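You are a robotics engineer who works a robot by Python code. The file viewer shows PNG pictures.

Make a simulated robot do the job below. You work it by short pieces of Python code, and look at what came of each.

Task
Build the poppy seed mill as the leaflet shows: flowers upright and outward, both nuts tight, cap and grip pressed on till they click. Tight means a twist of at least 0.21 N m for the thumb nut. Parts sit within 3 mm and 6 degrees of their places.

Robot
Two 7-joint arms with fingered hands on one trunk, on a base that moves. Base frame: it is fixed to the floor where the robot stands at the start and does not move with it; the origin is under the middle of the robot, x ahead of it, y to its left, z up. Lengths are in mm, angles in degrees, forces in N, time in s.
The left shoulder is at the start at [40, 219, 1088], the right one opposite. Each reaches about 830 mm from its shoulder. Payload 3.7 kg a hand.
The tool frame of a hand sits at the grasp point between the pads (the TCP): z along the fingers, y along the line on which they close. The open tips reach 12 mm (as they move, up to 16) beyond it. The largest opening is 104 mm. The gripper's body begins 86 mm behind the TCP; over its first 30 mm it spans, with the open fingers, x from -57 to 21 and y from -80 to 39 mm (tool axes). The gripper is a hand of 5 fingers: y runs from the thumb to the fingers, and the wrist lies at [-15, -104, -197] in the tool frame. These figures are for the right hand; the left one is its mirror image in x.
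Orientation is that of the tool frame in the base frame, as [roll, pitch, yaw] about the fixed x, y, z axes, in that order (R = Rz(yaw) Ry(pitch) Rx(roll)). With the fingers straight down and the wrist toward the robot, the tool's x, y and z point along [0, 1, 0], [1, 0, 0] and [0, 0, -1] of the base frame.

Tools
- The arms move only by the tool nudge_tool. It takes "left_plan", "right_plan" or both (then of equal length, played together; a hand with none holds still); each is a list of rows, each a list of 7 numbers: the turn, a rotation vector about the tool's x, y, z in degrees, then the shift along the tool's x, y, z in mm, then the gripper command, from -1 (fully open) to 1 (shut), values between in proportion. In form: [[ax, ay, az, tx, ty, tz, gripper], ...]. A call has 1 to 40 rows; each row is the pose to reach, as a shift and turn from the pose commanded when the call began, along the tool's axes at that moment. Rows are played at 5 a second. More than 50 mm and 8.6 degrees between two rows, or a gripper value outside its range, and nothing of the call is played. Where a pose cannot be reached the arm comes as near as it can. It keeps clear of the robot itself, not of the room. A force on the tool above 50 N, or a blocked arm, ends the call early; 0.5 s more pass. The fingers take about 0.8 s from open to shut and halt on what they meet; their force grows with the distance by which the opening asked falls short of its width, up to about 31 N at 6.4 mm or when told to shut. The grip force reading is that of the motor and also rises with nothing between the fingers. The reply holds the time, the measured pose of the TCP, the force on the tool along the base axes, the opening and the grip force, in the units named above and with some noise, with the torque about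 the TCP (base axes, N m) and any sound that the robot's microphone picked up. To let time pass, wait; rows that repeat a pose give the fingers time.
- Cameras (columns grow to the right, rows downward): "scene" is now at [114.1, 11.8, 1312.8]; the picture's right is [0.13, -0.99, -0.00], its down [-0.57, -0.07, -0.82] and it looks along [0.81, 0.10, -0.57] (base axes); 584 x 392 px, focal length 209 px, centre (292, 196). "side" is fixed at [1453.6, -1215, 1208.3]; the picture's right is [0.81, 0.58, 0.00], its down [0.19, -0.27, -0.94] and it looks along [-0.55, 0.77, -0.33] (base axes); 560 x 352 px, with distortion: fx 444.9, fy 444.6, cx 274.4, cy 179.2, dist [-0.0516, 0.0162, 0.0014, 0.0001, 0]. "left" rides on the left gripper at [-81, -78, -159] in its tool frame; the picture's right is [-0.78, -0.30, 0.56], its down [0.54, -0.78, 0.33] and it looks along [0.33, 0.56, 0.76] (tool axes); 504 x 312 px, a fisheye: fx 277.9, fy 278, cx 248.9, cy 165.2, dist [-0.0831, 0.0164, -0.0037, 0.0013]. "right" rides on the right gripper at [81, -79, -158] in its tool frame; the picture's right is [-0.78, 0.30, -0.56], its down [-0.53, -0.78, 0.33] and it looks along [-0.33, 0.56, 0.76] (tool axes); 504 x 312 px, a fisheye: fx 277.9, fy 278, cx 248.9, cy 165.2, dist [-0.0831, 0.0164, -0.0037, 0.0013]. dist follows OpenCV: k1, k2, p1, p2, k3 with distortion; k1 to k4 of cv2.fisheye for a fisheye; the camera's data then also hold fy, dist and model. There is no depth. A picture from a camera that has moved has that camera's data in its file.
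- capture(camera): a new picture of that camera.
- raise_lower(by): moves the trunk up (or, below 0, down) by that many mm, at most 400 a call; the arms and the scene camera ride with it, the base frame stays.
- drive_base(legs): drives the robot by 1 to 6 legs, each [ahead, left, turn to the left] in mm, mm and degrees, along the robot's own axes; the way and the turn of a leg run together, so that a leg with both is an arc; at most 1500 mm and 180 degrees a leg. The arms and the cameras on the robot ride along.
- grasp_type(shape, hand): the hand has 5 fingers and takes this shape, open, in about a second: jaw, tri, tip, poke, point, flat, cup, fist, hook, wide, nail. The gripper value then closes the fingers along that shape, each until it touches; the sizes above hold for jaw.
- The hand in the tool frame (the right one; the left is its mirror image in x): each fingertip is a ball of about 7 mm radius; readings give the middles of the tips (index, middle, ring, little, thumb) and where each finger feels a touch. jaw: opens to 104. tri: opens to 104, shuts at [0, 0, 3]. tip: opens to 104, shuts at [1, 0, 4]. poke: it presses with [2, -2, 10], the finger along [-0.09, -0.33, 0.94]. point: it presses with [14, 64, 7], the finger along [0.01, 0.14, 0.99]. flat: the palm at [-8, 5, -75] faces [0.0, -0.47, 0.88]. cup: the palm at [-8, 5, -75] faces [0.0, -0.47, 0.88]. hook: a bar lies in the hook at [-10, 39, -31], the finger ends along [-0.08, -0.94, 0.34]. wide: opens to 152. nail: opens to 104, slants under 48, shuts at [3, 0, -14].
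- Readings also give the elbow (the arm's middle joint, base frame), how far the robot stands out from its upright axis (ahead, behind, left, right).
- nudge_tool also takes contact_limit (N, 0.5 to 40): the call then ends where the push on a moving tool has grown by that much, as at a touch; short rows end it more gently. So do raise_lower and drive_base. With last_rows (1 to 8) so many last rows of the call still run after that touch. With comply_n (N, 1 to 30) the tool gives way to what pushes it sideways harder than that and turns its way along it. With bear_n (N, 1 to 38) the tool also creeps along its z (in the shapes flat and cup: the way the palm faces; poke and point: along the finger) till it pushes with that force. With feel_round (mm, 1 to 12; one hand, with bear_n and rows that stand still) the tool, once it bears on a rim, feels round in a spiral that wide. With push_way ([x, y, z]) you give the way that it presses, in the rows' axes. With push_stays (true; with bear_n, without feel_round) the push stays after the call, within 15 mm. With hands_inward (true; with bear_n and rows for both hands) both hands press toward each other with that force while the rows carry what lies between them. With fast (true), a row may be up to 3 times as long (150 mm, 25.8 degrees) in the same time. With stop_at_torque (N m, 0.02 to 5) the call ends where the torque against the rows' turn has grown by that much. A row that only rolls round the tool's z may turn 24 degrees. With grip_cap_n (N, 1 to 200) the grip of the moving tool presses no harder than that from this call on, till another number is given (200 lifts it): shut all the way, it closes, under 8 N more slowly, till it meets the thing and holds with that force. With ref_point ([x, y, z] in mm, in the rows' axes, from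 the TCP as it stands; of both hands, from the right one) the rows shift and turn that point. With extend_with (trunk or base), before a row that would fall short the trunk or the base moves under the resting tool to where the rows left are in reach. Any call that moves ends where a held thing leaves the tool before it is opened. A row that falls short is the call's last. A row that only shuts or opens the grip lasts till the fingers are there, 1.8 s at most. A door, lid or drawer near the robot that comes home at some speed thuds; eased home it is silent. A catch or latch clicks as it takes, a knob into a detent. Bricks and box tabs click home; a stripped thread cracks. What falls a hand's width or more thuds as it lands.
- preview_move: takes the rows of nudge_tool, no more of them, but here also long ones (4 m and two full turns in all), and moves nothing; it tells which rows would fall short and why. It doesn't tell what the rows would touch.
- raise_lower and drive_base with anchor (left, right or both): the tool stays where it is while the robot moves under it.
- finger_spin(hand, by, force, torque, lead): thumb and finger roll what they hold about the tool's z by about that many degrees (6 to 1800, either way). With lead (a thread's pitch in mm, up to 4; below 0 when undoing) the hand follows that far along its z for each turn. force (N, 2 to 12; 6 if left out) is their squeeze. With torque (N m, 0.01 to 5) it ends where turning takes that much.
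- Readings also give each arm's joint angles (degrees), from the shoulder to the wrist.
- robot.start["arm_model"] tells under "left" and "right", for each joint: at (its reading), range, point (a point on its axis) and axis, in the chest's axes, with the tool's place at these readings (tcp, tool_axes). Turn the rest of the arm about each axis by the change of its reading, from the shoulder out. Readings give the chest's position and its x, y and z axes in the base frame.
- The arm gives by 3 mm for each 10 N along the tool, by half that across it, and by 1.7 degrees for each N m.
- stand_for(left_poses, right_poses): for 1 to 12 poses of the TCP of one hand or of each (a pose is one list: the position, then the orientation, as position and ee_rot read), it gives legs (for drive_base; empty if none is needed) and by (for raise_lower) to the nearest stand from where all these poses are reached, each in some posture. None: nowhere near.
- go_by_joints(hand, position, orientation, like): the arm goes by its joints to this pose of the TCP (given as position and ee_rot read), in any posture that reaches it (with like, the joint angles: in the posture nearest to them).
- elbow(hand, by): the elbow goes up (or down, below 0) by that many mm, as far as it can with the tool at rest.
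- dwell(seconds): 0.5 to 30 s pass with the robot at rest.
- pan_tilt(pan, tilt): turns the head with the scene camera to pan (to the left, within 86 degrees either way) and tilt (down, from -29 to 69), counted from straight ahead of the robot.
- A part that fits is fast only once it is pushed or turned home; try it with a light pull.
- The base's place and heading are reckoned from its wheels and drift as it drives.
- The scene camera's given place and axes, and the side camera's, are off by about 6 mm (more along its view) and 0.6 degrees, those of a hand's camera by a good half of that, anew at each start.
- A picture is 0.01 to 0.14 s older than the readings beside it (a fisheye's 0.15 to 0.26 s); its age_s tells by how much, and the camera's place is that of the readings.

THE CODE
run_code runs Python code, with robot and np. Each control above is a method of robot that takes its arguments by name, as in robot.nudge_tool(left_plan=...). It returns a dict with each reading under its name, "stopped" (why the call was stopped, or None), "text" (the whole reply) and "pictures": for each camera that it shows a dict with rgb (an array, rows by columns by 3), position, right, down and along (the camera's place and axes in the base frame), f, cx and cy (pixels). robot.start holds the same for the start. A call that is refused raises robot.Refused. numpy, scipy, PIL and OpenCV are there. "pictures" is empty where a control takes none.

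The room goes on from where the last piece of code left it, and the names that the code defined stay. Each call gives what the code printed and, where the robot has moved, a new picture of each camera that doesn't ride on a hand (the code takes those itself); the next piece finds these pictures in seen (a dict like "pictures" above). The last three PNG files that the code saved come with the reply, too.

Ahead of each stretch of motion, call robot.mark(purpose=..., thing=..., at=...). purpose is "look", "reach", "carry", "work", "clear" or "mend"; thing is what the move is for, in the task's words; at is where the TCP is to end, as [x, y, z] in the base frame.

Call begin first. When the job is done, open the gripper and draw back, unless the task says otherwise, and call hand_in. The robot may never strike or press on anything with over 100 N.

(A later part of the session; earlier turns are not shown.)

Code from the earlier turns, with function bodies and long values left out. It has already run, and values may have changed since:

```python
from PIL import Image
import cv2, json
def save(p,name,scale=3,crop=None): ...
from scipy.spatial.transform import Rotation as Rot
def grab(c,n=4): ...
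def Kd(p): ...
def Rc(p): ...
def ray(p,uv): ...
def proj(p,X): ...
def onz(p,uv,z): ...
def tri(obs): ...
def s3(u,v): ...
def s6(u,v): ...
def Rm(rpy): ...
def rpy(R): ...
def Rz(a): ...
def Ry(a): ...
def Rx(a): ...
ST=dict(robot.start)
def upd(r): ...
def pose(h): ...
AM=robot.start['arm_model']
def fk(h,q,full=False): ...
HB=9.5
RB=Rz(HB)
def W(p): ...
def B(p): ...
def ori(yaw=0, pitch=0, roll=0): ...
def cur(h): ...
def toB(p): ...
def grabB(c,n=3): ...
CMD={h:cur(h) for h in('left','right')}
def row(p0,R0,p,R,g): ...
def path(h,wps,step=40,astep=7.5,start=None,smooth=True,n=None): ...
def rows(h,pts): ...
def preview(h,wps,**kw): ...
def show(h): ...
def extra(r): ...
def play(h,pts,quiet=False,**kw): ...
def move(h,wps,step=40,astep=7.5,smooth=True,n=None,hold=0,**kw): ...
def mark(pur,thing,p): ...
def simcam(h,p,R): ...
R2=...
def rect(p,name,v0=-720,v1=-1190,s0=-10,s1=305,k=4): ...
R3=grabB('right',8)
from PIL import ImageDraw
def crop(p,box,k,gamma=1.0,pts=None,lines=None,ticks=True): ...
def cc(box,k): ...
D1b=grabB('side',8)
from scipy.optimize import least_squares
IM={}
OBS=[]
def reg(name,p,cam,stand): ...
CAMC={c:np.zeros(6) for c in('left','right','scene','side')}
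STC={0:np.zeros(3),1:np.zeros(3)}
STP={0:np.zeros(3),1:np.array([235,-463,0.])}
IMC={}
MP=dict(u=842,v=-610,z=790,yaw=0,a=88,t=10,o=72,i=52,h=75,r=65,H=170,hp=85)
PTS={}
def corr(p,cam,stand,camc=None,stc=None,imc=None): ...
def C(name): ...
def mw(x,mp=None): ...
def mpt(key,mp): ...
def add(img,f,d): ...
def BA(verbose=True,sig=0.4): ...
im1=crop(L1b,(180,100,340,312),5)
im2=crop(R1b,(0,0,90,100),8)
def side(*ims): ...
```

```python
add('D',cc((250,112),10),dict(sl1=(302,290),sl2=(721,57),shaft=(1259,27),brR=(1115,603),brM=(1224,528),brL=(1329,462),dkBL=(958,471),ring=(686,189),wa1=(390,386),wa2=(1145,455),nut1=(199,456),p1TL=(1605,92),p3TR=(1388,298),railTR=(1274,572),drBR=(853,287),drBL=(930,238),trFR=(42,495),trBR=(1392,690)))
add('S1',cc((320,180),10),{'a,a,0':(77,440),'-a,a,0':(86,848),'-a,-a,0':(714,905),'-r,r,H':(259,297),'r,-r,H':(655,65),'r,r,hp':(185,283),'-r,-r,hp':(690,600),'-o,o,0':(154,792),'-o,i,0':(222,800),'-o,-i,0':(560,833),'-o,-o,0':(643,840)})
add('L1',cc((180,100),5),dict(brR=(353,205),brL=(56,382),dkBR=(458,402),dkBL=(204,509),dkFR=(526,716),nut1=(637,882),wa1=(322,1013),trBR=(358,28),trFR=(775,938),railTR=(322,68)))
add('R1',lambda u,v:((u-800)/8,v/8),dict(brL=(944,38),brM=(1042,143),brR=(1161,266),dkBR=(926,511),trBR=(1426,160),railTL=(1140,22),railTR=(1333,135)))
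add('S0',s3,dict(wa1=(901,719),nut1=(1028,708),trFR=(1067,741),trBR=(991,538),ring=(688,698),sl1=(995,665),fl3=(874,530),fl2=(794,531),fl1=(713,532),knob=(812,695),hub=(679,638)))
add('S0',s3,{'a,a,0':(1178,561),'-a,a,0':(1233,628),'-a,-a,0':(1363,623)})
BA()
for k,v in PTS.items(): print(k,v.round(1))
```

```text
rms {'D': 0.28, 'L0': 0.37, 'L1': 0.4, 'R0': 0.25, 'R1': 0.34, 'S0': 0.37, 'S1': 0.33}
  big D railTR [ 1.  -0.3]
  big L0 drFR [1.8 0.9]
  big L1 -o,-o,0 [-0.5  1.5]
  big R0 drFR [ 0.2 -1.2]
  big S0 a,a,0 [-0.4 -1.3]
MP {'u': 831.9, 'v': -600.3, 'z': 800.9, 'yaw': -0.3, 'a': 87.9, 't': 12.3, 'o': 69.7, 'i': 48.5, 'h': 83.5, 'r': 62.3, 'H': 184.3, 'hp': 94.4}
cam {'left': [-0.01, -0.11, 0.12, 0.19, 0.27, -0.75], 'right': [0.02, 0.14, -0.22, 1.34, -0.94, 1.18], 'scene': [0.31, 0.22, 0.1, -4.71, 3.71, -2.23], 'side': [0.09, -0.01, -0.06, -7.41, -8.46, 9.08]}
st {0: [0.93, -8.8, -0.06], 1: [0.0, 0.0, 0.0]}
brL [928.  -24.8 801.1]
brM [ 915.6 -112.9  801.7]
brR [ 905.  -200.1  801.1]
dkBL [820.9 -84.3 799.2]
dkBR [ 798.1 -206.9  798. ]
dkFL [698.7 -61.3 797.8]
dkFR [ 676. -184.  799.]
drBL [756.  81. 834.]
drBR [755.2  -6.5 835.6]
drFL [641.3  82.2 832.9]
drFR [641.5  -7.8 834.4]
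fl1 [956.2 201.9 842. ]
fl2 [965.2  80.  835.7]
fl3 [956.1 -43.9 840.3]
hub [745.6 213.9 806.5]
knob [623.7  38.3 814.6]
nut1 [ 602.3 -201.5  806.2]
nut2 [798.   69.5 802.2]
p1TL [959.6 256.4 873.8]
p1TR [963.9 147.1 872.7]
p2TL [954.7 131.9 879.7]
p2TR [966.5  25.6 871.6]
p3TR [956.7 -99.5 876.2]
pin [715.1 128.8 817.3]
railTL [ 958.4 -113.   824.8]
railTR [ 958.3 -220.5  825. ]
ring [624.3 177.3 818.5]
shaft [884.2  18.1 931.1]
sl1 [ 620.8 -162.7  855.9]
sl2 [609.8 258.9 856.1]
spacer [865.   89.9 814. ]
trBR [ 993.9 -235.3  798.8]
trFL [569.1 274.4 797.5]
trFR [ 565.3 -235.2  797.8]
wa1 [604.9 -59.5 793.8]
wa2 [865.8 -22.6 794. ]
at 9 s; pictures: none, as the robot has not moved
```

```python
def rv(a,th):
    K=np.array([[0,-a[2],a[1]],[a[2],0,-a[0]],[-a[1],a[0],0]]);return np.eye(3)+np.sin(th)*K+(1-np.cos(th))*K@K
AX={h:[np.array(a)/np.linalg.norm(a) for a in AM[h]['axis']] for h in('left','right')}
LIM={h:np.array(AM[h]['range']) for h in('left','right')}
def fkJ(h,q):
    m=AM[h];R=np.eye(3);t=np.zeros(3);pts=[];axs=[]
    for i in range(7):
        p=np.array(m['point'][i]);pts.append(R@p+t);axs.append(R@AX[h][i])
        Ri=rv(AX[h][i],np.radians(q[i]-m['at'][i]));t=R@(p-Ri@p)+t;R=R@Ri
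    P=R@np.array(m['tcp'])+t;T=R@np.array(m['tool_axes']).T
    axs=np.array(axs);pts=np.array(pts)
    J=np.vstack([np.cross(axs,P-pts).T,axs.T*200])
    return P,T,J,pts
def ik(h,p,R,q0,it=40,k=0.3):
    q=np.array(q0,float);lo,hi=LIM[h].T;mid=(lo+hi)/2;half=(hi-lo)/2
    for n in range(it):
        P,T,J,pts=fkJ(h,q)
        e=np.r_[p-P,Rot.from_matrix(R@T.T).as_rotvec()*200]
        x=(q-mid)/half;w=1/(1+30*x**12)
        Jw=J*w;Ji=(w[:,None]*J.T)@np.linalg.inv(Jw@J.T+25*np.eye(6))
        g=-k*x**7*(n<it-6)
        dq=Ji@e+(np.eye(7)-Ji@J)@g
        dq*=min(1,0.25/max(np.abs(dq).max(),1e-9))
        q=np.clip(q+np.degrees(dq),lo,hi)
    P,T,J,pts=fkJ(h,q)
    err=np.linalg.norm(np.r_[p-P,Rot.from_matrix(R@T.T).as_rotvec()*200])
    return q,err,np.minimum(q-lo,hi-q).min(),pts
QN={'left':[70,30,-50,70,82,-80,70],'right':[70,30,-50,70,-100,80,-110]}
def chk(h,p,R,stand,z=1087,q0=None,pr=True,tag=''):
    Q=Rz(stand[2]);pl=Q.T@(np.array(p,float)-[stand[0],stand[1],z])
    q,err,mg,pts=ik(h,pl,Q.T@R,q0 if q0 is not None else QN[h],60)
    if pr: print(f'{tag:10s}',h,'err %.0f margin %.0f'%(err,mg),q.round().astype(int),'elbow',(Q@pts[3]+[stand[0],stand[1],z]).round())
    return q,err,mg
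M=np.array([832,-600,0.])
print(fk('right',ST['right_joint angles'])[0], Rz(ST['robot x, y, heading'][2]).T@(np.array(ST['right_position'])-ST['chest position']))
for stand,z in [((250,-463,0),1087),((250,-463,0),1180),((250,-400,-30),1130)]:
    print(stand,z)
    for h in('left','right'):
        for tag,p,y in [('rail',M+[-57,0,875],0),('Lpanel',M+[0,57,875],-90),('Rpanel',M+[0,-57,875],90),('back',M+[57,0,875],0),('back180',M+[57,0,875],-180 if h=='left' else 180),('deck45',M+[0,0,900],45),('top0',M+[0,0,1040],0),('top-45',M+[0,0,1040],-45)]:
            chk(h,p,ori(y),stand,z,tag=tag)
```

```text
[ 323.29550889 -447.64423107 -159.42416076] [ 323.80042774 -448.75982774 -161.9       ]
(250, -463, 0) 1087
rail       left err 0 margin 16 [ 90  -7 -94  74  55 -81  84] elbow [ 601. -300. 1089.]
Lpanel     left err 0 margin 20 [ 82  -3 -71  37 100 -73 -56] elbow [ 603. -278. 1052.]
Rpanel     left err 245 margin 0 [  89  -23  -88    7   59 -106  135] elbow [ 573. -386. 1082.]
back       left err 0 margin 2 [ 88 -21 -89  27  58 -66  56] elbow [ 576. -378. 1078.]
back180    left err 186 margin 0 [  91  -23  -92    2  102 -103  169] elbow [ 573. -386. 1093.]
deck45     left err 77 margin 0 [ 91 -23 -90  28  54 -98  99] elbow [ 573. -386. 1093.]
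top0       left err 0 margin 9 [109 -14 -90  47  75 -81  62] elbow [ 575. -339. 1186.]
top-45     left err 0 margin 18 [104  -5 -83  49  90 -67  11] elbow [ 593. -292. 1166.]
rail       right err 0 margin 35 [  97   41 -102  109 -124   70 -103] elbow [ 540. -874. 1114.]
Lpanel     right err 0 margin 13 [ 100   -8 -123   43  -84  102  -46] elbow [ 597. -623. 1134.]
Rpanel     right err 297 margin 0 [  76   22  -48   40  -90   92 -172] elbow [ 582. -788. 1029.]
back       right err 0 margin 46 [  95   29 -101   78 -115   60 -121] elbow [ 575. -817. 1110.]
back180    right err 73 margin 0 [  91   -7 -130    2  -42  115   10] elbow [ 601. -626. 1082.]
deck45     right err 32 margin 0 [  90   40  -88   84  -90   55 -172] elbow [ 543. -872. 1087.]
top0       right err 0 margin 40 [ 113   33  -97   87 -101   75 -124] elbow [ 543. -839. 1195.]
top-45     right err 0 margin 24 [ 122   17 -113   76  -94   91  -82] elbow [ 554. -757. 1246.]
(250, -463, 0) 1180
rail       left err 0 margin 16 [ 75  -7 -91  70  39 -79  83] elbow [ 589. -304. 1098.]
Lpanel     left err 0 margin 17 [ 75  -6 -73  28 100 -67 -65] elbow [ 593. -296. 1105.]
Rpanel     left err 203 margin 0 [  78  -23  -86   18   51 -104  143] elbow [ 567. -386. 1123.]
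back       left err 38 margin 0 [ 77 -23 -89  17  51 -56  55] elbow [ 566. -386. 1120.]
back180    left err 188 margin 0 [ 83 -23 -89   2  94 -94 169] elbow [ 570. -386. 1145.]
deck45     left err 100 margin 0 [ 79 -23 -89  24  44 -92 102] elbow [ 568. -386. 1129.]
top0       left err 0 margin 12 [ 98 -11 -90  55  63 -78  69] elbow [ 593. -325. 1221.]
top-45     left err 0 margin 21 [ 92  -2 -81  57  77 -63  16] elbow [ 604. -276. 1195.]
rail       right err 0 margin 29 [  89   38 -109  105 -135   62  -96] elbow [ 549. -864. 1170.]
Lpanel     right err 0 margin 14 [  87   -9 -116   36  -97   99  -45] elbow [ 598. -616. 1154.]
Rpanel     right err 334 margin 0 [  70   19  -50   31  -90   84 -172] elbow [ 579. -773. 1090.]
back       right err 0 margin 41 [  86   27 -105   74 -123   51 -116] elbow [ 580. -807. 1158.]
back180    right err 76 margin 0 [  83   -7 -107    2  -67  106    9] elbow [ 598. -624. 1139.]
deck45     right err 34 margin 0 [  87   39 -101   82  -90   40 -172] elbow [ 547. -866. 1164.]
top0       right err 0 margin 45 [ 103   35  -98   93 -112   70 -117] elbow [ 552. -850. 1239.]
top-45     right err 0 margin 26 [ 111   19 -111   83 -104   89  -74] elbow [ 576. -770. 1283.]
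(250, -400, -30) 1130
rail       left err 0 margin 29 [  92   21 -104   91   56  -86  106] elbow [ 702. -301. 1139.]
Lpanel     left err 0 margin 47 [ 64  38 -57  77  85 -68 -31] elbow [ 691. -194. 1027.]
Rpanel     left err 50 margin 7 [  86  -14  -98   16   75 -108  146] elbow [ 607. -463. 1110.]
back       left err 0 margin 36 [ 83  20 -88  67  47 -79  82] elbow [ 699. -305. 1092.]
back180    left err 74 margin 15 [  87    6  -93   18  116 -100 -136] elbow [ 675. -375. 1115.]
deck45     left err 0 margin 20 [  98    3 -116   54   81  -95  125] elbow [ 664. -391. 1167.]
top0       left err 0 margin 29 [ 112   20 -104   78   74  -86   87] elbow [ 684. -295. 1240.]
top-45     left err 0 margin 41 [ 96  32 -79  83  71 -74  37] elbow [ 709. -238. 1164.]
rail       right err 0 margin 30 [  92    7 -105   78 -115   51 -126] elbow [ 439. -783. 1139.]
Lpanel     right err 249 margin 0 [  83  -23  -89    5 -132   95  -72] elbow [ 489. -627. 1096.]
Rpanel     right err 387 margin 0 [  77   -7  -43   18  -90   81 -172] elbow [ 467. -717. 1074.]
back       right err 13 margin 0 [  84  -23  -96   11  -92   47 -172] elbow [ 490. -627. 1100.]
back180    right err 168 margin 5 [ 87 -18 -87  16 -93 101  10] elbow [ 488. -655. 1118.]
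deck45     right err 177 margin 0 [  81   -9  -69   31  -90   63 -172] elbow [ 474. -705. 1091.]
top0       right err 0 margin 19 [ 105   -4  -95   53  -92   61 -150] elbow [ 458. -727. 1211.]
top-45     right err 0 margin 5 [ 104  -18  -92   39 -112   85 -108] elbow [ 480. -653. 1201.]
at 9 s; pictures: none, as the robot has not moved
```

```python
T1=[('rail',[958,-175,820],0),('p1',[958,190,868],0),('p2',[958,70,868],0),('p3',[958,-55,868],0),('drawer',[641,30,825],0),('deck',[748,-134,805],0),('sl1',[621,-163,845],-30),('sl2',[610,259,845],0),('ring',[624,177,808],0),('shaft',[884,18,900],0),('hopper',[865,205,830],0),('bridge',[916,-113,800],-8),('spacer',[865,90,805],0),('wa1',[605,-60,795],0),('nut1',[602,-201,800],-20),('crank',[735,185,797],-20)]
T2=[('rail',M+[-57,-12,875],0),('Lpanel',M+[-12,57,875],-90),('Lpanel up',M+[-12,57,975],-90),('deck45',M+[0,0,900],45),('deck35 up',M+[0,0,1010],35),('drawer',M+[-170,0,835],0),('top0',M+[0,0,1060],0),('top-45',M+[0,0,1060],-45),('br45',M+[0,0,1040],45),('BR',M+[62,-62,1000],-30),('FL',M+[-62,62,1000],-30)]
T3=[('Rpanel',M+[12,-57,875],90),('Rpanel up',M+[12,-57,975],90),('back180',M+[57,12,875],-180),('back180up',M+[57,12,975],-180),('p3',[958,-55,868],0)]
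for tag,p,y in T1+T2: chk('left',np.array(p),ori(y),(245,-314,-55),1087,tag=tag)
for z in (1087,1150,1200):
    print(z)
    for tag,p,y in T3: chk('left',np.array(p),ori(y),(245,-540,-55),z,tag=tag,q0=[80,30,-80,40,90,-90,-100 if y<0 else 100])
print([onz(C('D'),s3(*uv),z).round() for uv,z in [((355,355),800),((0,440),800),((355,355),900),((0,440),900),((665,258),850),((1035,245),900)]])
```

```text
rail       left err 0 margin 36 [ 41 111 -73 102  59 -39  74] elbow [ 660.    3. 1166.]
p1         left err 0 margin 27 [104 120 -88  39  93 -60 -31] elbow [ 601.   56. 1055.]
p2         left err 0 margin 20 [ 79 127 -95  75  99 -42   2] elbow [ 565.   73. 1119.]
p3         left err 0 margin 23 [ 58 124 -85  94  83 -35  39] elbow [ 595.   47. 1174.]
drawer     left err 72 margin 0 [  37  147 -134  132  -79  -25  172] elbow [ 503.   22. 1285.]
deck       left err 0 margin 2 [ 38 134 -98 142   9 -39 123] elbow [ 571.   25. 1247.]
sl1        left err 128 margin 0 [  -1  147 -108  144  -74  -49  170] elbow [ 599. -108. 1343.]
sl2        left err 189 margin 0 [  67  147 -128   85  164  -39  -84] elbow [ 461.   84. 1178.]
ring       left err 10 margin 0 [  46  147 -147   99   62   38   45] elbow [ 482.   47. 1256.]
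shaft      left err 0 margin 8 [127 139 -87 101  60 -85   8] elbow [525.  57. 953.]
hopper     left err 0 margin 10 [  84  137 -107   62  126  -41  -35] elbow [ 509.   91. 1105.]
bridge     left err 0 margin 27 [ 42 120 -88 105  55 -20  71] elbow [ 624.   21. 1194.]
spacer     left err 0 margin 11 [  63  136 -112   90  123  -15  -10] elbow [ 528.   73. 1179.]
wa1        left err 39 margin 0 [  32  140 -140  144  -56  -49  159] elbow [ 543.   16. 1277.]
nut1       left err 211 margin 0 [  16  135 -111  144  -41  -57  140] elbow [ 604.  -29. 1287.]
crank      left err 33 margin 0 [  75  147 -122   77  161  -41  -82] elbow [ 456.   92. 1145.]
rail       left err 0 margin 24 [ 102   39 -110   96   64  -91  113] elbow [ 744. -320. 1136.]
Lpanel     left err 0 margin 50 [ 56  66 -48  94  86 -65 -14] elbow [ 752. -162. 1019.]
Lpanel up  left err 0 margin 40 [ 77  66 -57  92  92 -75 -11] elbow [ 760. -175. 1066.]
deck45     left err 0 margin 15 [ 107   26 -123   65   88 -100  132] elbow [ 710. -380. 1165.]
deck35 up  left err 0 margin 13 [ 121   26 -126   67   92 -102  118] elbow [ 696. -358. 1229.]
drawer     left err 0 margin 21 [ 102   30 -116  109   67  -94  136] elbow [ 723. -368. 1140.]
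top0       left err 0 margin 21 [ 125   38 -115   81   80  -94   90] elbow [ 720. -293. 1231.]
top-45     left err 0 margin 34 [112  53 -91  87  77 -81  44] elbow [ 754. -237. 1165.]
br45       left err 0 margin 8 [ 123   20 -131   56   99 -107  120] elbow [ 675. -379. 1241.]
BR         left err 0 margin 36 [ 99  40 -85  65  64 -79  50] elbow [ 746. -318. 1131.]
FL         left err 0 margin 28 [ 117   62 -102  114   71  -87   76] elbow [ 754. -189. 1161.]
1087
Rpanel     left err 0 margin 4 [ 114   46 -134   79  105 -105  168] elbow [ 749. -496. 1170.]
Rpanel up  left err 0 margin 2 [ 128   43 -140   77  111 -113  162] elbow [ 729. -491. 1226.]
back180    left err 0 margin 8 [ 105   61 -123   50  133 -107 -138] elbow [ 762. -429. 1120.]
back180up  left err 6 margin 0 [ 122   56 -138   47  141 -115 -137] elbow [ 752. -436. 1175.]
p3         left err 0 margin 24 [104 123 -89  47  90 -60 -25] elbow [ 588. -164. 1050.]
1150
Rpanel     left err 0 margin 3 [ 104   46 -130   77  101 -100  169] elbow [ 756. -505. 1195.]
Rpanel up  left err 0 margin 6 [ 120   45 -136   79  107 -108  166] elbow [ 743. -493. 1254.]
back180    left err 0 margin 12 [  91   60 -114   48  130 -103 -141] elbow [ 764. -436. 1147.]
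back180up  left err 0 margin 4 [ 111   60 -128   50  135 -111 -137] elbow [ 760. -428. 1203.]
p3         left err 0 margin 24 [116 123 -99  44  88 -55 -29] elbow [ 592. -172. 1080.]
1200
Rpanel     left err 0 margin 2 [  96   46 -127   74   97  -97  170] elbow [ 757. -514. 1212.]
Rpanel up  left err 0 margin 4 [ 112   46 -133   79  104 -104  168] elbow [ 751. -498. 1275.]
back180    left err 0 margin 14 [  80   58 -105   42  126 -101 -144] elbow [ 762. -448. 1164.]
back180up  left err 0 margin 9 [ 102   61 -121   50  132 -106 -138] elbow [ 763. -430. 1226.]
p3         left err 0 margin 23 [ 130  124 -103   37   81  -54  -35] elbow [ 603. -190. 1096.]
[array([-347.,   94.,  800.]), array([-364., -482.,  800.]), array([  33., -275.,  900.]), array([  19., -712.,  900.]), array([-324.,  962.,  850.]), array([ 428., 1124.,  900.])]
at 9 s; pictures: none, as the robot has not moved
```

```python
def scan(T,stands,h='left'):
    for st,z in stands:
        o=[]
        for tag,p,y in T:
            q,e,m=chk(h,np.array(p),ori(y),st,z,pr=False,q0=[80,40,-85,60,85,-85,float(np.clip(70+y*1.0,-140,140))])
            o.append('%s %s'%(tag,'%d'%m if e<1 else 'X%d'%e))
        print(st,z,' | '.join(o))
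T3=[('R',M+[12,-57,875],90),('Rup',M+[12,-57,975],90),('B',M+[57,12,875],-180),('Bup',M+[57,12,975],-180),('p3',[958,-55,868],0),('rail',[958,-175,820],0),('railin',M+[-57,-12,875],0),('L',M+[-12,57,875],-90),('Lup',M+[-12,57,975],-90)]
scan(T3,[((245,v,hd),z) for hd in(-45,-55,-70) for v in(-460,-510,-560) for z in(1150,1210)])
T1=[('drawer',[641,30,825],0),('deck',[748,-134,805],-10),('sl1',[621,-163,845],0),('sl2',[610,259,845],40),('ring',[624,177,808],30),('shaft',[884,18,900],0),('hop',[865,205,830],20),('bridge',[916,-113,800],-8),('wa1',[605,-60,795],20),('nut1',[602,-201,800],0),('crank',[735,185,797],-20),('dk35',M+[0,0,1010],35),('dr',M+[-170,0,835],0),('top0',M+[0,0,1060],0),('br45',M+[0,0,1020],45),('BR',M+[62,-62,1000],-30)]
scan(T1,[((245,v,hd),z) for hd in(-15,-25,-35) for v in(-380,-430,-480) for z in(1150,)])
```

```text
(245, -460, -45) 1150 R 9 | Rup 3 | B X32 | Bup X37 | p3 37 | rail 44 | railin 25 | L 45 | Lup 43
(245, -460, -45) 1210 R 12 | Rup 7 | B X25 | Bup X15 | p3 34 | rail 51 | railin 27 | L 49 | Lup 44
(245, -510, -45) 1150 R 11 | Rup 7 | B X1 | Bup X12 | p3 36 | rail 42 | railin 22 | L 42 | Lup 41
(245, -510, -45) 1210 R 11 | Rup 11 | B X8 | Bup 0 | p3 18 | rail 50 | railin 26 | L 46 | Lup 41
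(245, -560, -45) 1150 R 7 | Rup 8 | B 8 | Bup 1 | p3 31 | rail 42 | railin 15 | L 42 | Lup 40
(245, -560, -45) 1210 R 7 | Rup 8 | B 8 | Bup 6 | p3 18 | rail 24 | railin 20 | L 46 | Lup 40
(245, -460, -55) 1150 R 8 | Rup 6 | B 8 | Bup 2 | p3 21 | rail 33 | railin 21 | L 38 | Lup 37
(245, -460, -55) 1210 R 8 | Rup 9 | B 6 | Bup 6 | p3 18 | rail 37 | railin 25 | L 42 | Lup 37
(245, -510, -55) 1150 R 4 | Rup 7 | B 11 | Bup 4 | p3 21 | rail 31 | railin 14 | L 37 | Lup 35
(245, -510, -55) 1210 R 4 | Rup 5 | B 13 | Bup 8 | p3 19 | rail 44 | railin 19 | L 41 | Lup 35
(245, -560, -55) 1150 R 2 | Rup 5 | B 12 | Bup 4 | p3 27 | rail 23 | railin 8 | L 37 | Lup 35
(245, -560, -55) 1210 R 1 | Rup 3 | B 15 | Bup 9 | p3 19 | rail 48 | railin 13 | L 39 | Lup 36
(245, -460, -70) 1150 R 0 | Rup 2 | B 13 | Bup 3 | p3 8 | rail 37 | railin 11 | L 29 | Lup 26
(245, -460, -70) 1210 R 0 | Rup 0 | B 17 | Bup 10 | p3 12 | rail 10 | railin 16 | L 34 | Lup 27
(245, -510, -70) 1150 R X7 | Rup 0 | B 13 | Bup 0 | p3 10 | rail 16 | railin 5 | L 21 | Lup 19
(245, -510, -70) 1210 R X7 | Rup X5 | B 17 | Bup 7 | p3 12 | rail 8 | railin 10 | L 26 | Lup 19
(245, -560, -70) 1150 R X6 | Rup X30 | B 11 | Bup 10 | p3 X9 | rail 13 | railin 1 | L 14 | Lup 12
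(245, -560, -70) 1210 R X7 | Rup X4 | B 18 | Bup 14 | p3 X29 | rail 11 | railin 6 | L 18 | Lup 12
(245, -380, -15) 1150 drawer 20 | deck 26 | sl1 X29 | sl2 28 | ring 32 | shaft 63 | hop 47 | bridge 69 | wa1 3 | nut1 X11 | crank 17 | dk35 X54 | dr 17 | top0 15 | br45 X124 | BR X31
(245, -430, -15) 1150 drawer 28 | deck 29 | sl1 X8 | sl2 31 | ring 33 | shaft 67 | hop 24 | bridge 68 | wa1 8 | nut1 X5 | crank 45 | dk35 11 | dr 24 | top0 26 | br45 4 | BR 13
(245, -480, -15) 1150 drawer 31 | deck 34 | sl1 3 | sl2 34 | ring 36 | shaft 60 | hop X22 | bridge 62 | wa1 15 | nut1 2 | crank X3 | dk35 22 | dr 25 | top0 33 | br45 17 | BR 27
(245, -380, -25) 1150 drawer 19 | deck 21 | sl1 X76 | sl2 19 | ring 21 | shaft 51 | hop 53 | bridge 60 | wa1 1 | nut1 X52 | crank 20 | dk35 16 | dr 25 | top0 30 | br45 9 | BR 21
(245, -430, -25) 1150 drawer 19 | deck 25 | sl1 X41 | sl2 20 | ring 22 | shaft 50 | hop 33 | bridge 64 | wa1 7 | nut1 X37 | crank 23 | dk35 21 | dr 24 | top0 30 | br45 17 | BR 34
(245, -480, -25) 1150 drawer 25 | deck 30 | sl1 1 | sl2 18 | ring 34 | shaft 50 | hop X24 | bridge 64 | wa1 14 | nut1 0 | crank X9 | dk35 21 | dr 23 | top0 30 | br45 18 | BR 45
(245, -380, -35) 1150 drawer 10 | deck 17 | sl1 X106 | sl2 11 | ring 10 | shaft 35 | hop 32 | bridge 54 | wa1 1 | nut1 X79 | crank 14 | dk35 19 | dr 23 | top0 28 | br45 15 | BR 42
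(245, -430, -35) 1150 drawer 7 | deck 22 | sl1 X52 | sl2 15 | ring 11 | shaft 35 | hop 22 | bridge 51 | wa1 8 | nut1 X51 | crank 19 | dk35 19 | dr 21 | top0 27 | br45 16 | BR 43
(245, -480, -35) 1150 drawer 29 | deck 28 | sl1 1 | sl2 10 | ring 14 | shaft 35 | hop X15 | bridge 50 | wa1 14 | nut1 X2 | crank X25 | dk35 19 | dr 20 | top0 27 | br45 16 | BR 43
at 9 s; pictures: none, as the robot has not moved
```

```python
wp=[([565,-930,1040],ori(-5,22)),([625,-830,1105],ori(0,10)),([645,-670,1090],ori(5,5))]
r=preview('right',wp)
if 'every row' in r['text']:
    mark('clear','leaflet',wp[-1][0]); move('right',wp); print(B(ST['right_elbow']))
```

```text
11 rows: every row is in reach
right fingertips at the last pose, as now bent (base frame): [[800.0, -535.0, 1093.0], [805.0, -551.0, 1093.0], [809.0, -567.0, 1097.0], [809.0, -583.0, 1115.0], [689.0, -570.0, 1084.0]]
right t 12.7 pos [ 645.6 -669.6 1093.3] err [0.6 0.4 3.3] rot err [0.3 0.2 0.1] F [-0.6  0.7 -0.3] T [ 0.01 -0.   -0.02] w 103.6 gf 0.1 q [-6.8, 134.9, 33.3, 125.1, -75.9, 51.7, -123.5]
  | right joints allow a turn about the tool's z of: [80.0, -30.0]
[ 317.30653993 -900.01383307 1314.4       ]
at 13 s; pictures: scene, side
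```

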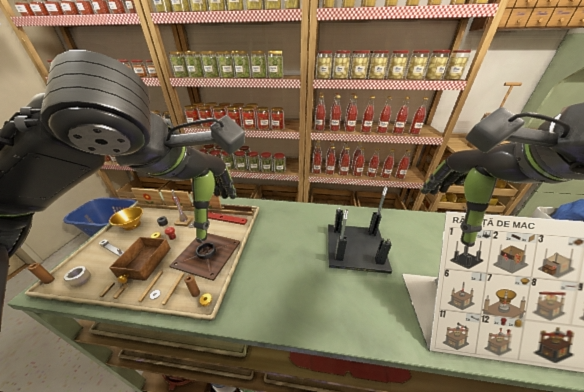

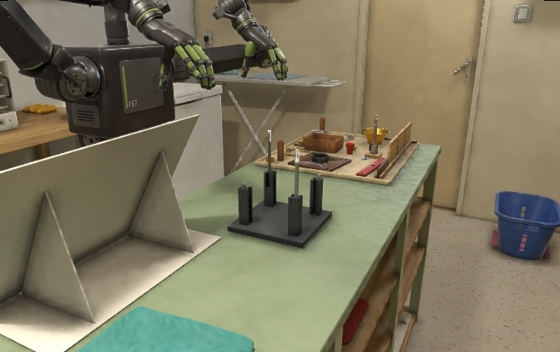

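```python
STAND=1
def toWorld(p,R=None):
    s=STC[STAND];Q=Rz(s[2]);q=Q@(np.array(p,float)-STP[STAND])+STP[STAND]+[s[0],s[1],0]
    return q if R is None else (q,Q@R)
def toOdo(p):
    s=STC[STAND];return Rz(-s[2])@(np.array(p,float)-STP[STAND]-[s[0],s[1],0])+STP[STAND]
def cur(h):
    p,R=pose(h); return toWorld(B(p),RB.T@R)
def resync():
    for h in CMD: CMD[h]=cur(h)
def mark(pur,thing,p): robot.mark(purpose=pur,thing=thing,at=[float(x) for x in W(toOdo(p)).round(1)])
def basepose():
    x,y,hd=ST['robot x, y, heading'];p=toWorld(B([x,y,0]));return p[0],p[1],hd-HB+STC[STAND][2]
def drive(u,v,hd,**kw):
    global STAND
    u0,v0,h0=basepose();th=hd-h0
    d=Rz(-h0-th/2)@np.array([u-u0,v-v0,0])/np.sinc(np.radians(th/2)/np.pi)
    r=upd(robot.drive_base(legs=[[float(d[0]),float(d[1]),float(th)]],**kw));extra(r)
    x,y,_=ST['robot x, y, heading'];po=B([x,y,0]);pw=toWorld(po);n=max(STC)+1
    STC[n]=np.array([*(pw-po)[:2],STC[STAND][2]]);STP[n]=po;STAND=n;resync()
    print('stand',STAND,np.round(basepose(),1),r['stopped'])
def shot(cam,name,n=3):
    p=grabB(cam,n);reg(name,p,cam,None if cam=='side' else STAND)
    if cam in('left','right'): IM[name]['tcp']=(B(pose(cam)[0]),RB.T@pose(cam)[1])
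    return C(name)
shot('right','R4')
mark('reach','flower panel',[620,-540,1174])
r=upd(robot.raise_lower(by=100));extra(r)
drive(242,-290,-52)
r=upd(robot.pan_tilt(pan=52,tilt=50));resync()
print(ST['chest position'],ST['stands out']);show('left');show('right')
shot('scene','S2');shot('left','L2')
crop(C('L2'),(0,0,504,312),3).save('left.png')
```

```text
stand 2 [ 244.9 -289.   -51.8] None
[289.0, -245.0, 1187.0] [486.0, 326.0, 527.0, 514.0]
left t 18.9 pos [ 626.7 -475.9 1174.7] err [0. 0. 0.] rot err [0. 0. 0.] F [-0.9  1.2  0.3] T [-0.02  0.    0.01] w 103.6 gf 0.0 q [96.6, 50.2, -53.5, 128.5, 82.2, -111.0, 70.7]
right t 18.9 pos [ 338.4 -736.8 1193.6] err [0. 0. 0.] rot err [0. 0. 0.] F [1.  0.3 0.3] T [0.02 0.02 0.  ] w 103.6 gf 0.0 q [-7.1, 134.5, 33.8, 125.2, -76.2, 52.2, -123.3]
at 19 s; pictures: scene, side, left.png
```

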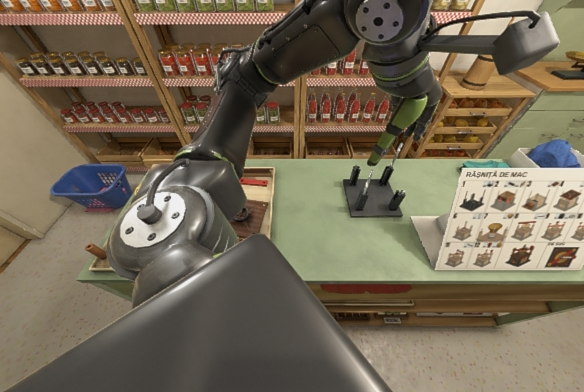

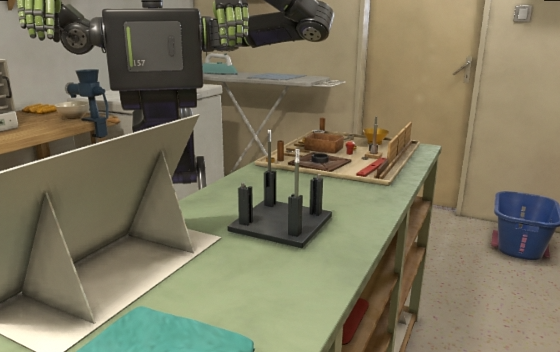

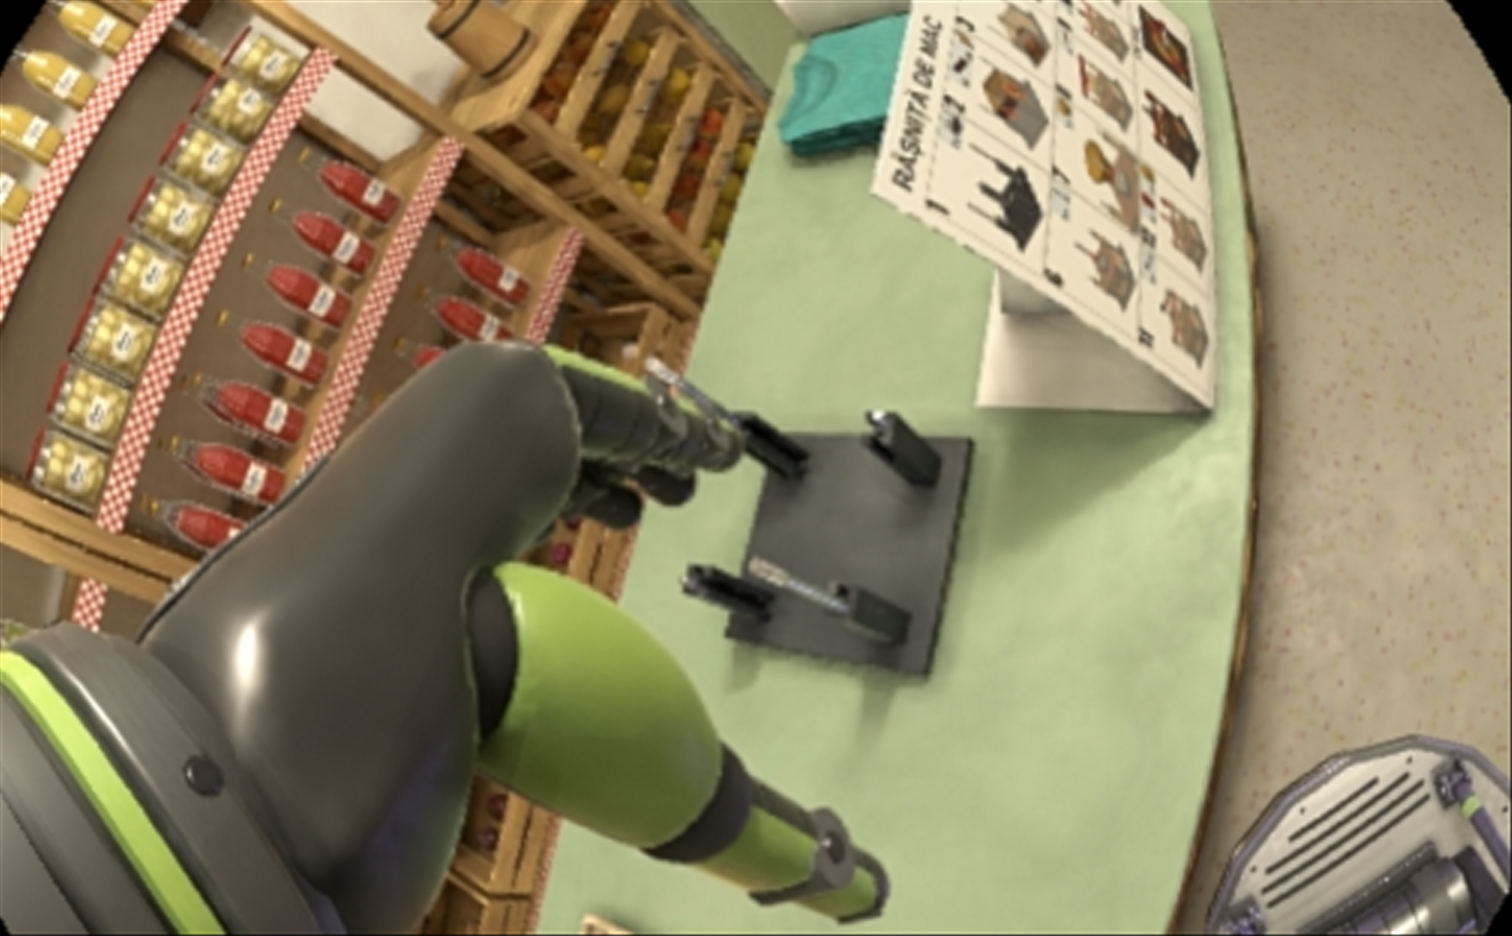

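```python
def gw(w): return float(np.clip(1-2*w/104,-1,1))
wp=[([800,-230,1090],ori(-30),gw(80)),([925,150,965],ori(0),gw(40))]
r=preview('left',wp+[([958,195,868],ori(0))])
if 'every row' in r['text']:
    mark('reach','flower panel',[958,195,868]);move('left',wp,step=45)
    shot('left','L3');print(ST['left_fingertips'])
    crop(C('L3'),(0,0,504,312),3.5,pts=[PTS[k] for k in PTS]).save('left.png')
crop(C('L2'),(210,110,335,235),9,0.6).save('a.png')
crop(C('R4'),(60,60,260,230),7,0.6).save('b.png')
```

```text
22 rows: every row is in reach
left fingertips at the last pose, as now bent (base frame): [[972.0, 354.0, 864.0], [970.0, 371.0, 863.0], [968.0, 388.0, 867.0], [963.0, 402.0, 886.0], [855.0, 341.0, 865.0]]
left t 23.4 pos [927.4 150.2 964.1] err [ 2.4  0.2 -0.9] rot err [-0.  -0.3 -0.3] F [-0.6  0.1  0.6] T [ 0.04 -0.03  0.01] w 38.5 gf 0.1 q [99.0, 129.2, -93.8, 72.4, 87.4, -54.1, -6.3]
  | left joints allow a turn about the tool's z of: [50.0, -140.0]
[[-5.9, 27.3, 4.1], [10.4, 26.4, 3.6], [27.4, 27.1, 0.4], [42.1, 30.1, -12.0], [-0.1, -27.6, 3.3]]
at 23 s; pictures: scene, side, left.png, a.png, b.png
```

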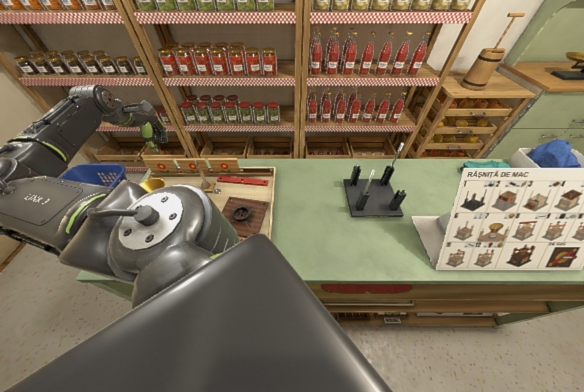

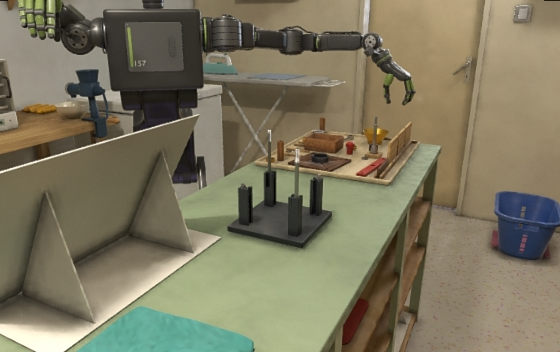

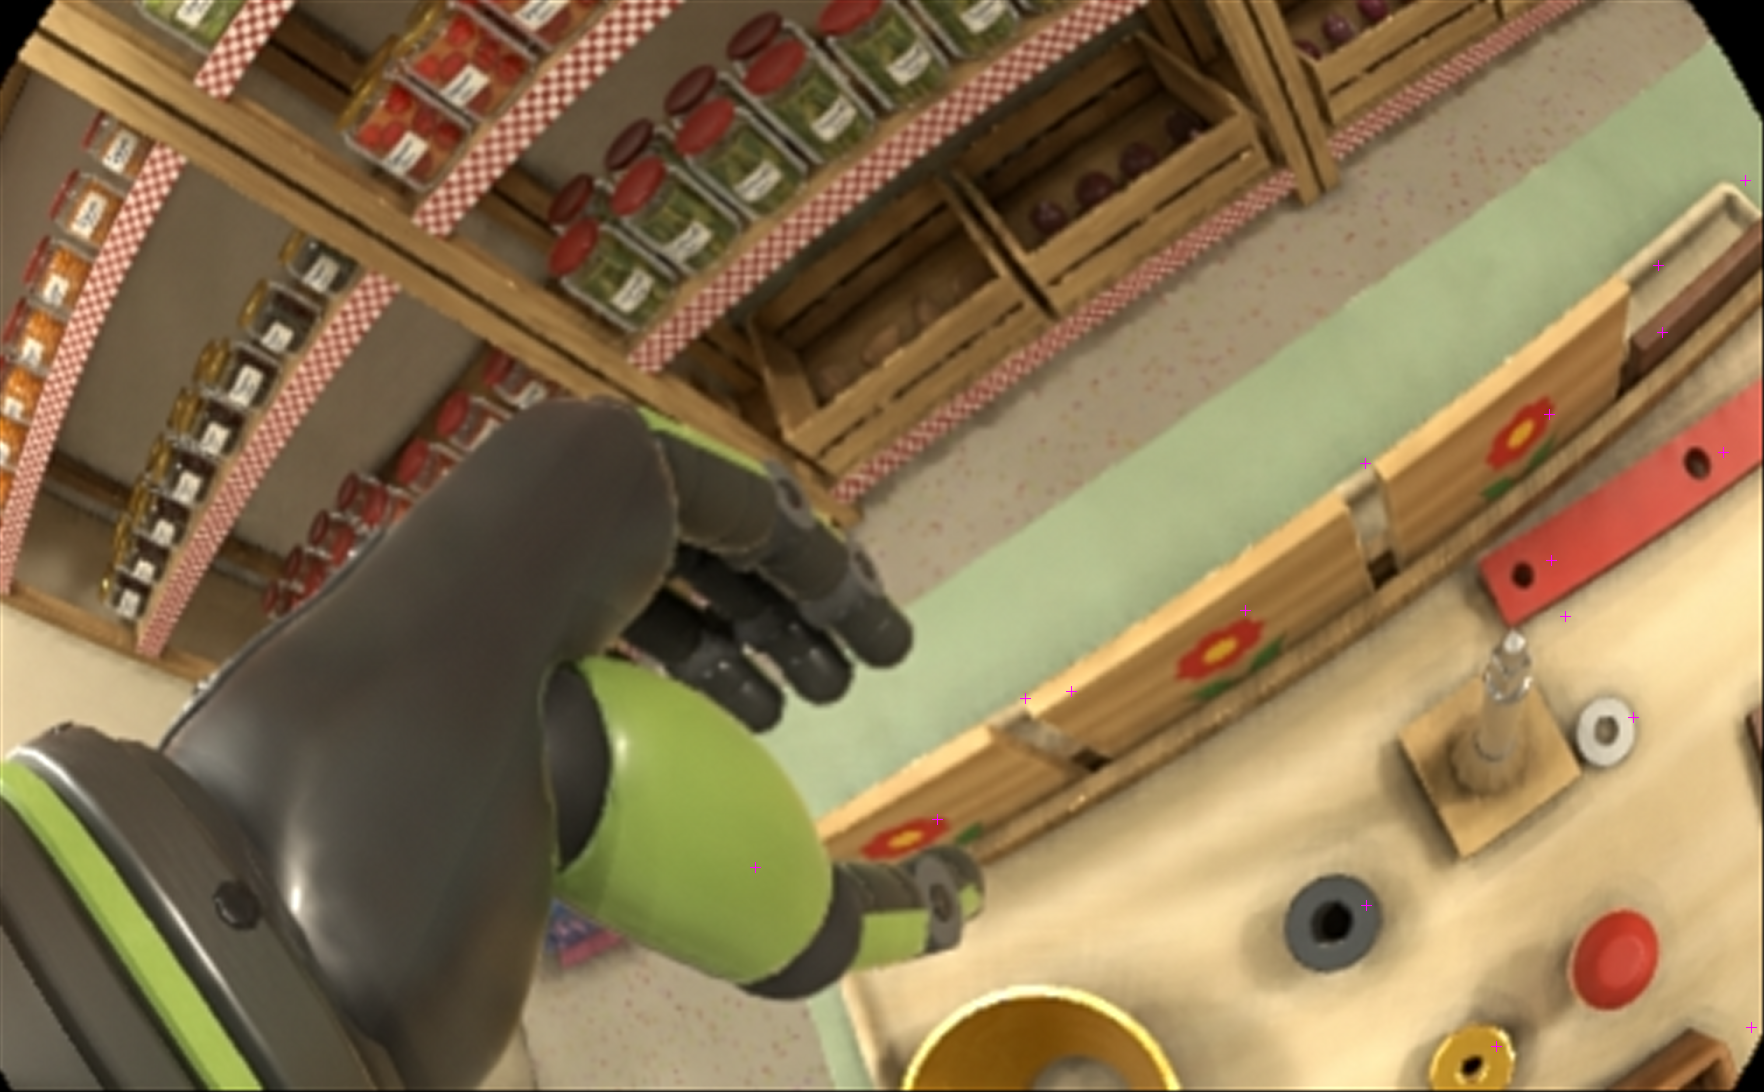

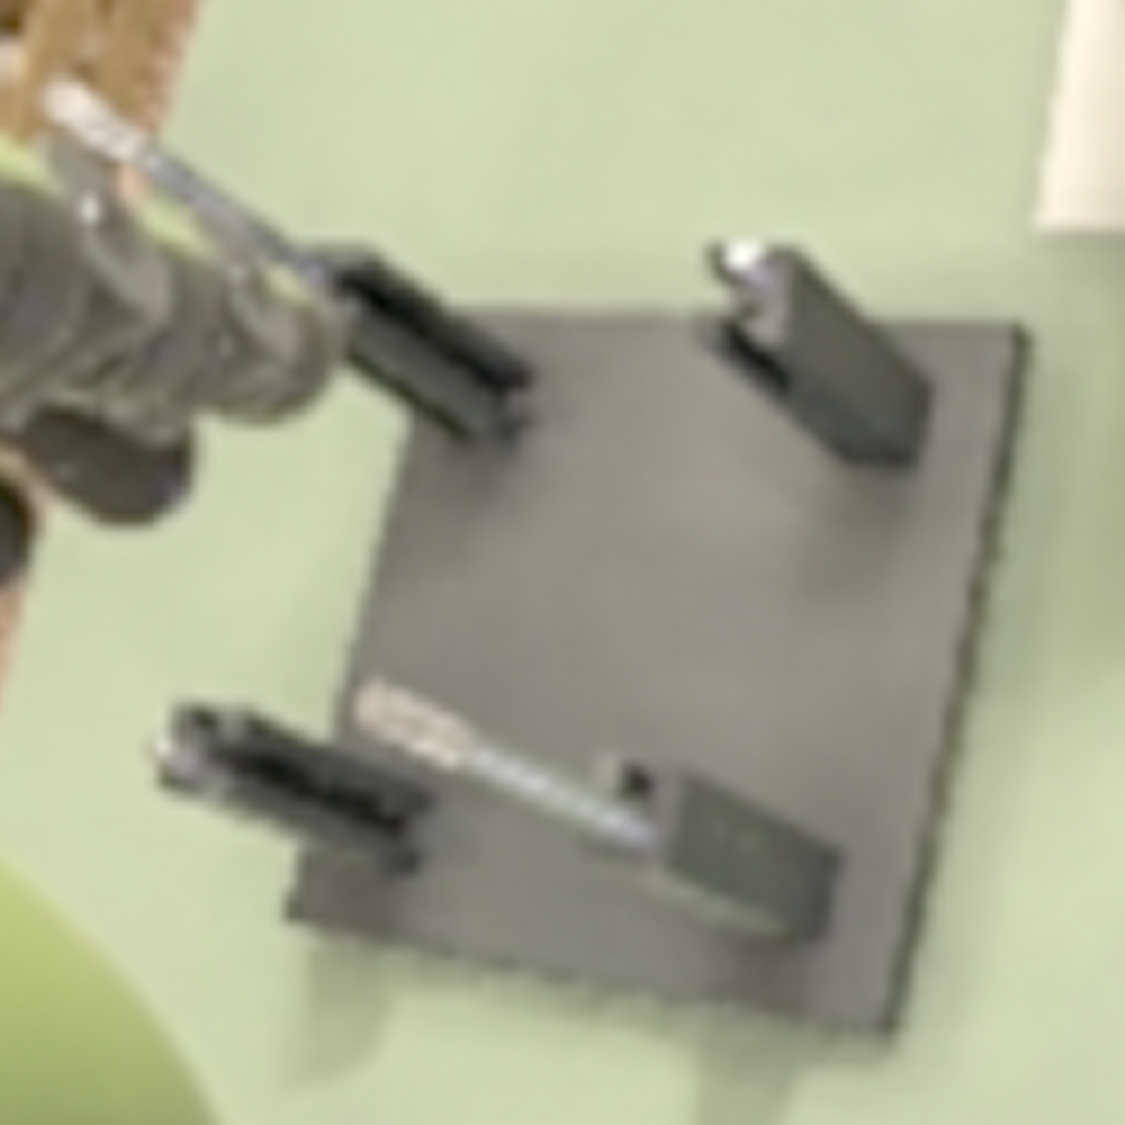

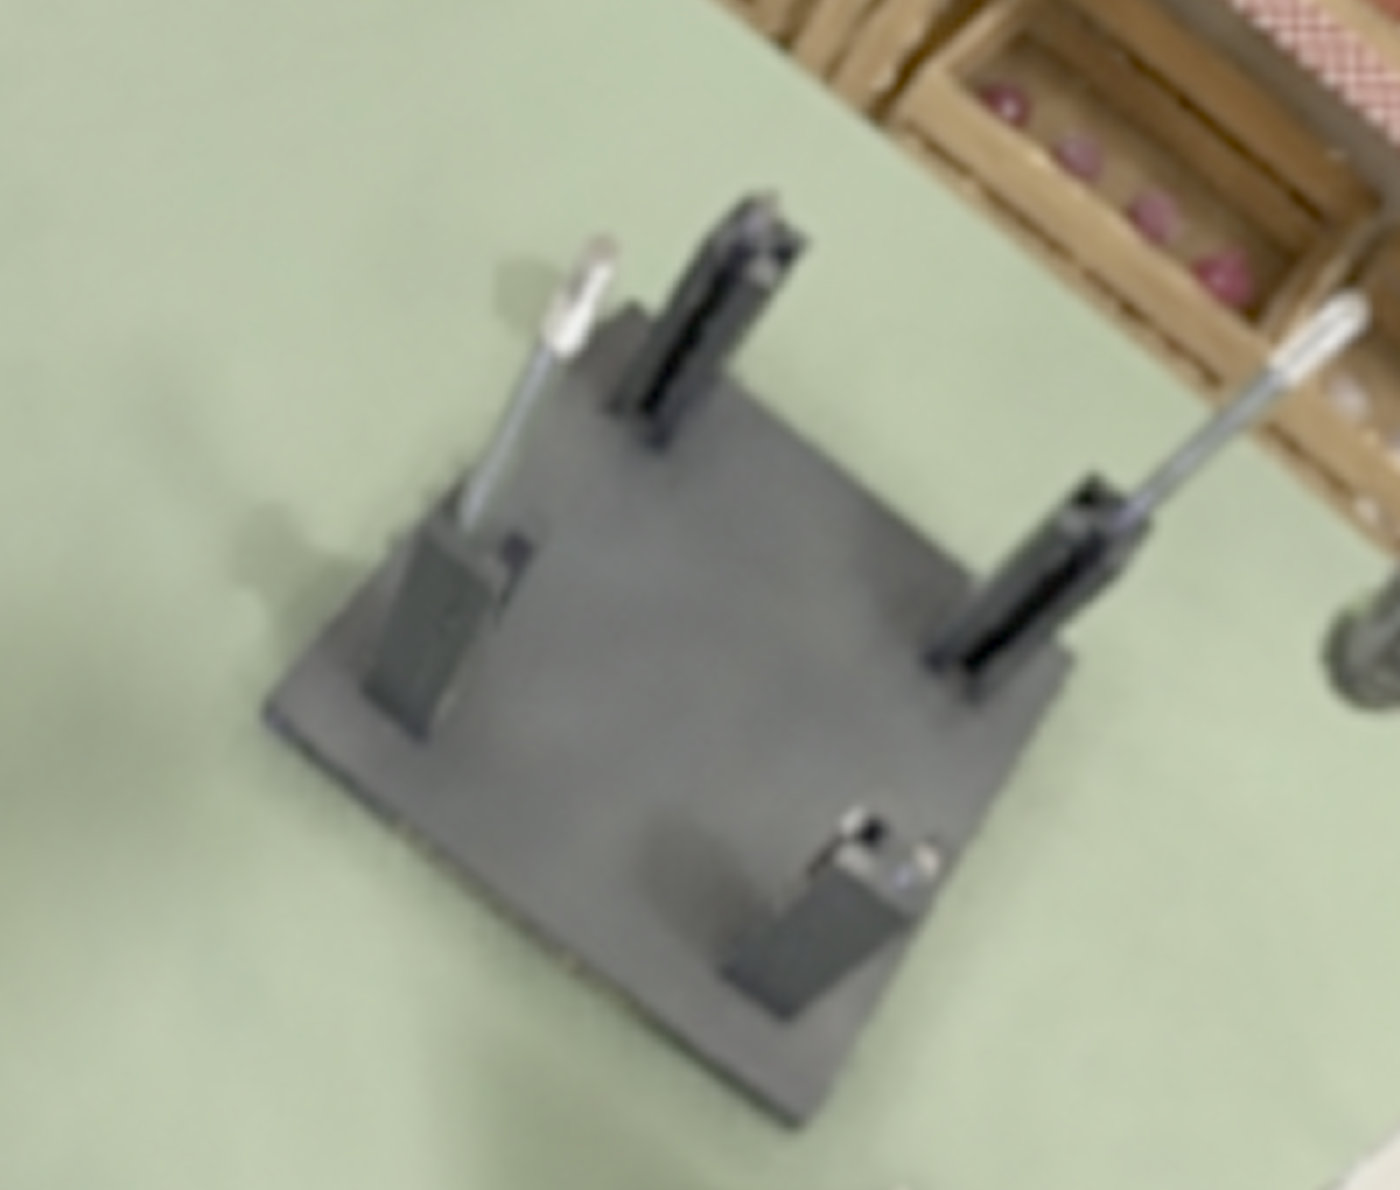

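```python
add('L2',cc((210,110),9),{'-a,-a,0':(1017,323),'-a,a,0':(882,1035),'a,a,0':(283,917),'-r,r,H':(372,703),'r,-r,H':(62,98),'-r,-r,hp':(742,254),'r,r,hp':(160,748),'-o,-i,0':(915,467),'-o,-o,0':(935,388),'-o,i,0':(843,852),'-o,o,0':(822,938),'i,o,0':(415,872)})
add('R4',cc((60,60),7),{'-a,a,0':(263,707),'-a,-a,0':(800,1122),'a,-a,0':(1077,655),'a,a,0':(634,301),'-r,r,H':(602,250),'r,-r,H':(1352,306),'r,r,hp':(763,205),'-r,-r,hp':(927,858),'-o,o,0':(360,692),'-o,i,0':(424,743),'-o,-i,0':(718,975),'-o,-o,0':(786,1023),'o,i,h':(808,240),'o,-i,h':(1093,473),'i,i,0':(655,452),'i,-o,0':(975,705)})
f=cc((0,0),3.5)
add('L3',f,dict(fl1=(905,838),fl2=(1220,650),fl3=(1520,436),brL=(1522,575),brM=(1697,463),wa2=(1606,733),spacer=(1331,923),nut2=(1472,1066),trBR=(1730,188),shaft=(1514,640),p1TR=(989,729),p2TL=(1030,720),p2TR=(1340,496),p3TR=(1625,283),railTL=(1637,346),drBR=(1730,1050)))
OBS[:]=[o for o in OBS if not(o[1]=='drBR' and o[0]=='L3')]
BA();resync()
for k in 'fl1 fl2 fl3 p1TL p1TR p2TL p2TR p3TR shaft spacer nut2 wa2 brL brM railTL'.split(): print(k,PTS[k].round(1))
show('left')
side(crop(C('L3'),(390,165,480,255),10),crop(C('L3'),(225,185,315,255),10)).save('a.png')
```

```text
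rms {'D': 0.3, 'L0': 0.4, 'L1': 0.41, 'L2': 0.34, 'L3': 0.15, 'R0': 0.26, 'R1': 0.35, 'R4': 0.45, 'S0': 0.36, 'S1': 0.34}
  big D railTR [ 1.1 -0.3]
  big L0 shaft [-0.3 -1.2]
  big L0 drFR [1.8 0.9]
  big L1 -o,-o,0 [-0.5  1.5]
  big R0 drFR [ 0.2 -1.2]
  big R1 -o,-o,h [ 1.1 -0.8]
  big R4 -a,a,0 [ 0.4 -1.1]
  big R4 -a,-a,0 [ 1.3 -0.1]
  big S0 a,a,0 [-0.4 -1.2]
MP {'u': 834.4, 'v': -600.6, 'z': 797.2, 'yaw': -0.2, 'a': 88.8, 't': 12.3, 'o': 70.2, 'i': 49.1, 'h': 84.4, 'r': 62.9, 'H': 186.3, 'hp': 95.3}
cam {'left': [-0.05, -0.22, 0.09, -0.49, 1.24, -1.19], 'right': [0.06, 0.18, -0.18, 1.3, -0.25, 0.42], 'scene': [0.38, 0.13, 0.08, -5.14, 4.63, -5.16], 'side': [0.07, -0.02, -0.08, -5.31, -5.72, -1.01]}
st {0: [-2.06, -5.44, -0.02], 1: [0.0, 0.0, 0.0], 2: [-1.6, -2.05, -0.5]}
fl1 [959.3 210.4 839. ]
fl2 [958.8  86.1 838.4]
fl3 [958.  -37.9 837.9]
p1TL [962.9 265.4 870.9]
p1TR [963.9 154.6 871.5]
p2TL [956.6 139.9 877.6]
p2TR [963.6  30.7 871.8]
p3TR [960.6 -93.3 872.7]
shaft [887.9  23.6 929. ]
spacer [867.5  96.6 810.5]
nut2 [797.2  73.8 801.1]
wa2 [868.4 -17.5 790.3]
brL [931.6 -19.4 797.5]
brM [ 919.8 -108.3  797.7]
railTL [ 962.1 -108.3  821.3]
left t 23.4 pos [929.6 142.1 964.1] err [0. 0. 0.] rot err [0. 0. 0.] F [-0.6  0.1  0.6] T [ 0.04 -0.03  0.01] w 38.5 gf 0.1 q [99.0, 129.2, -93.8, 72.4, 87.4, -54.1, -6.3]
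at 23 s; pictures: a.png
```

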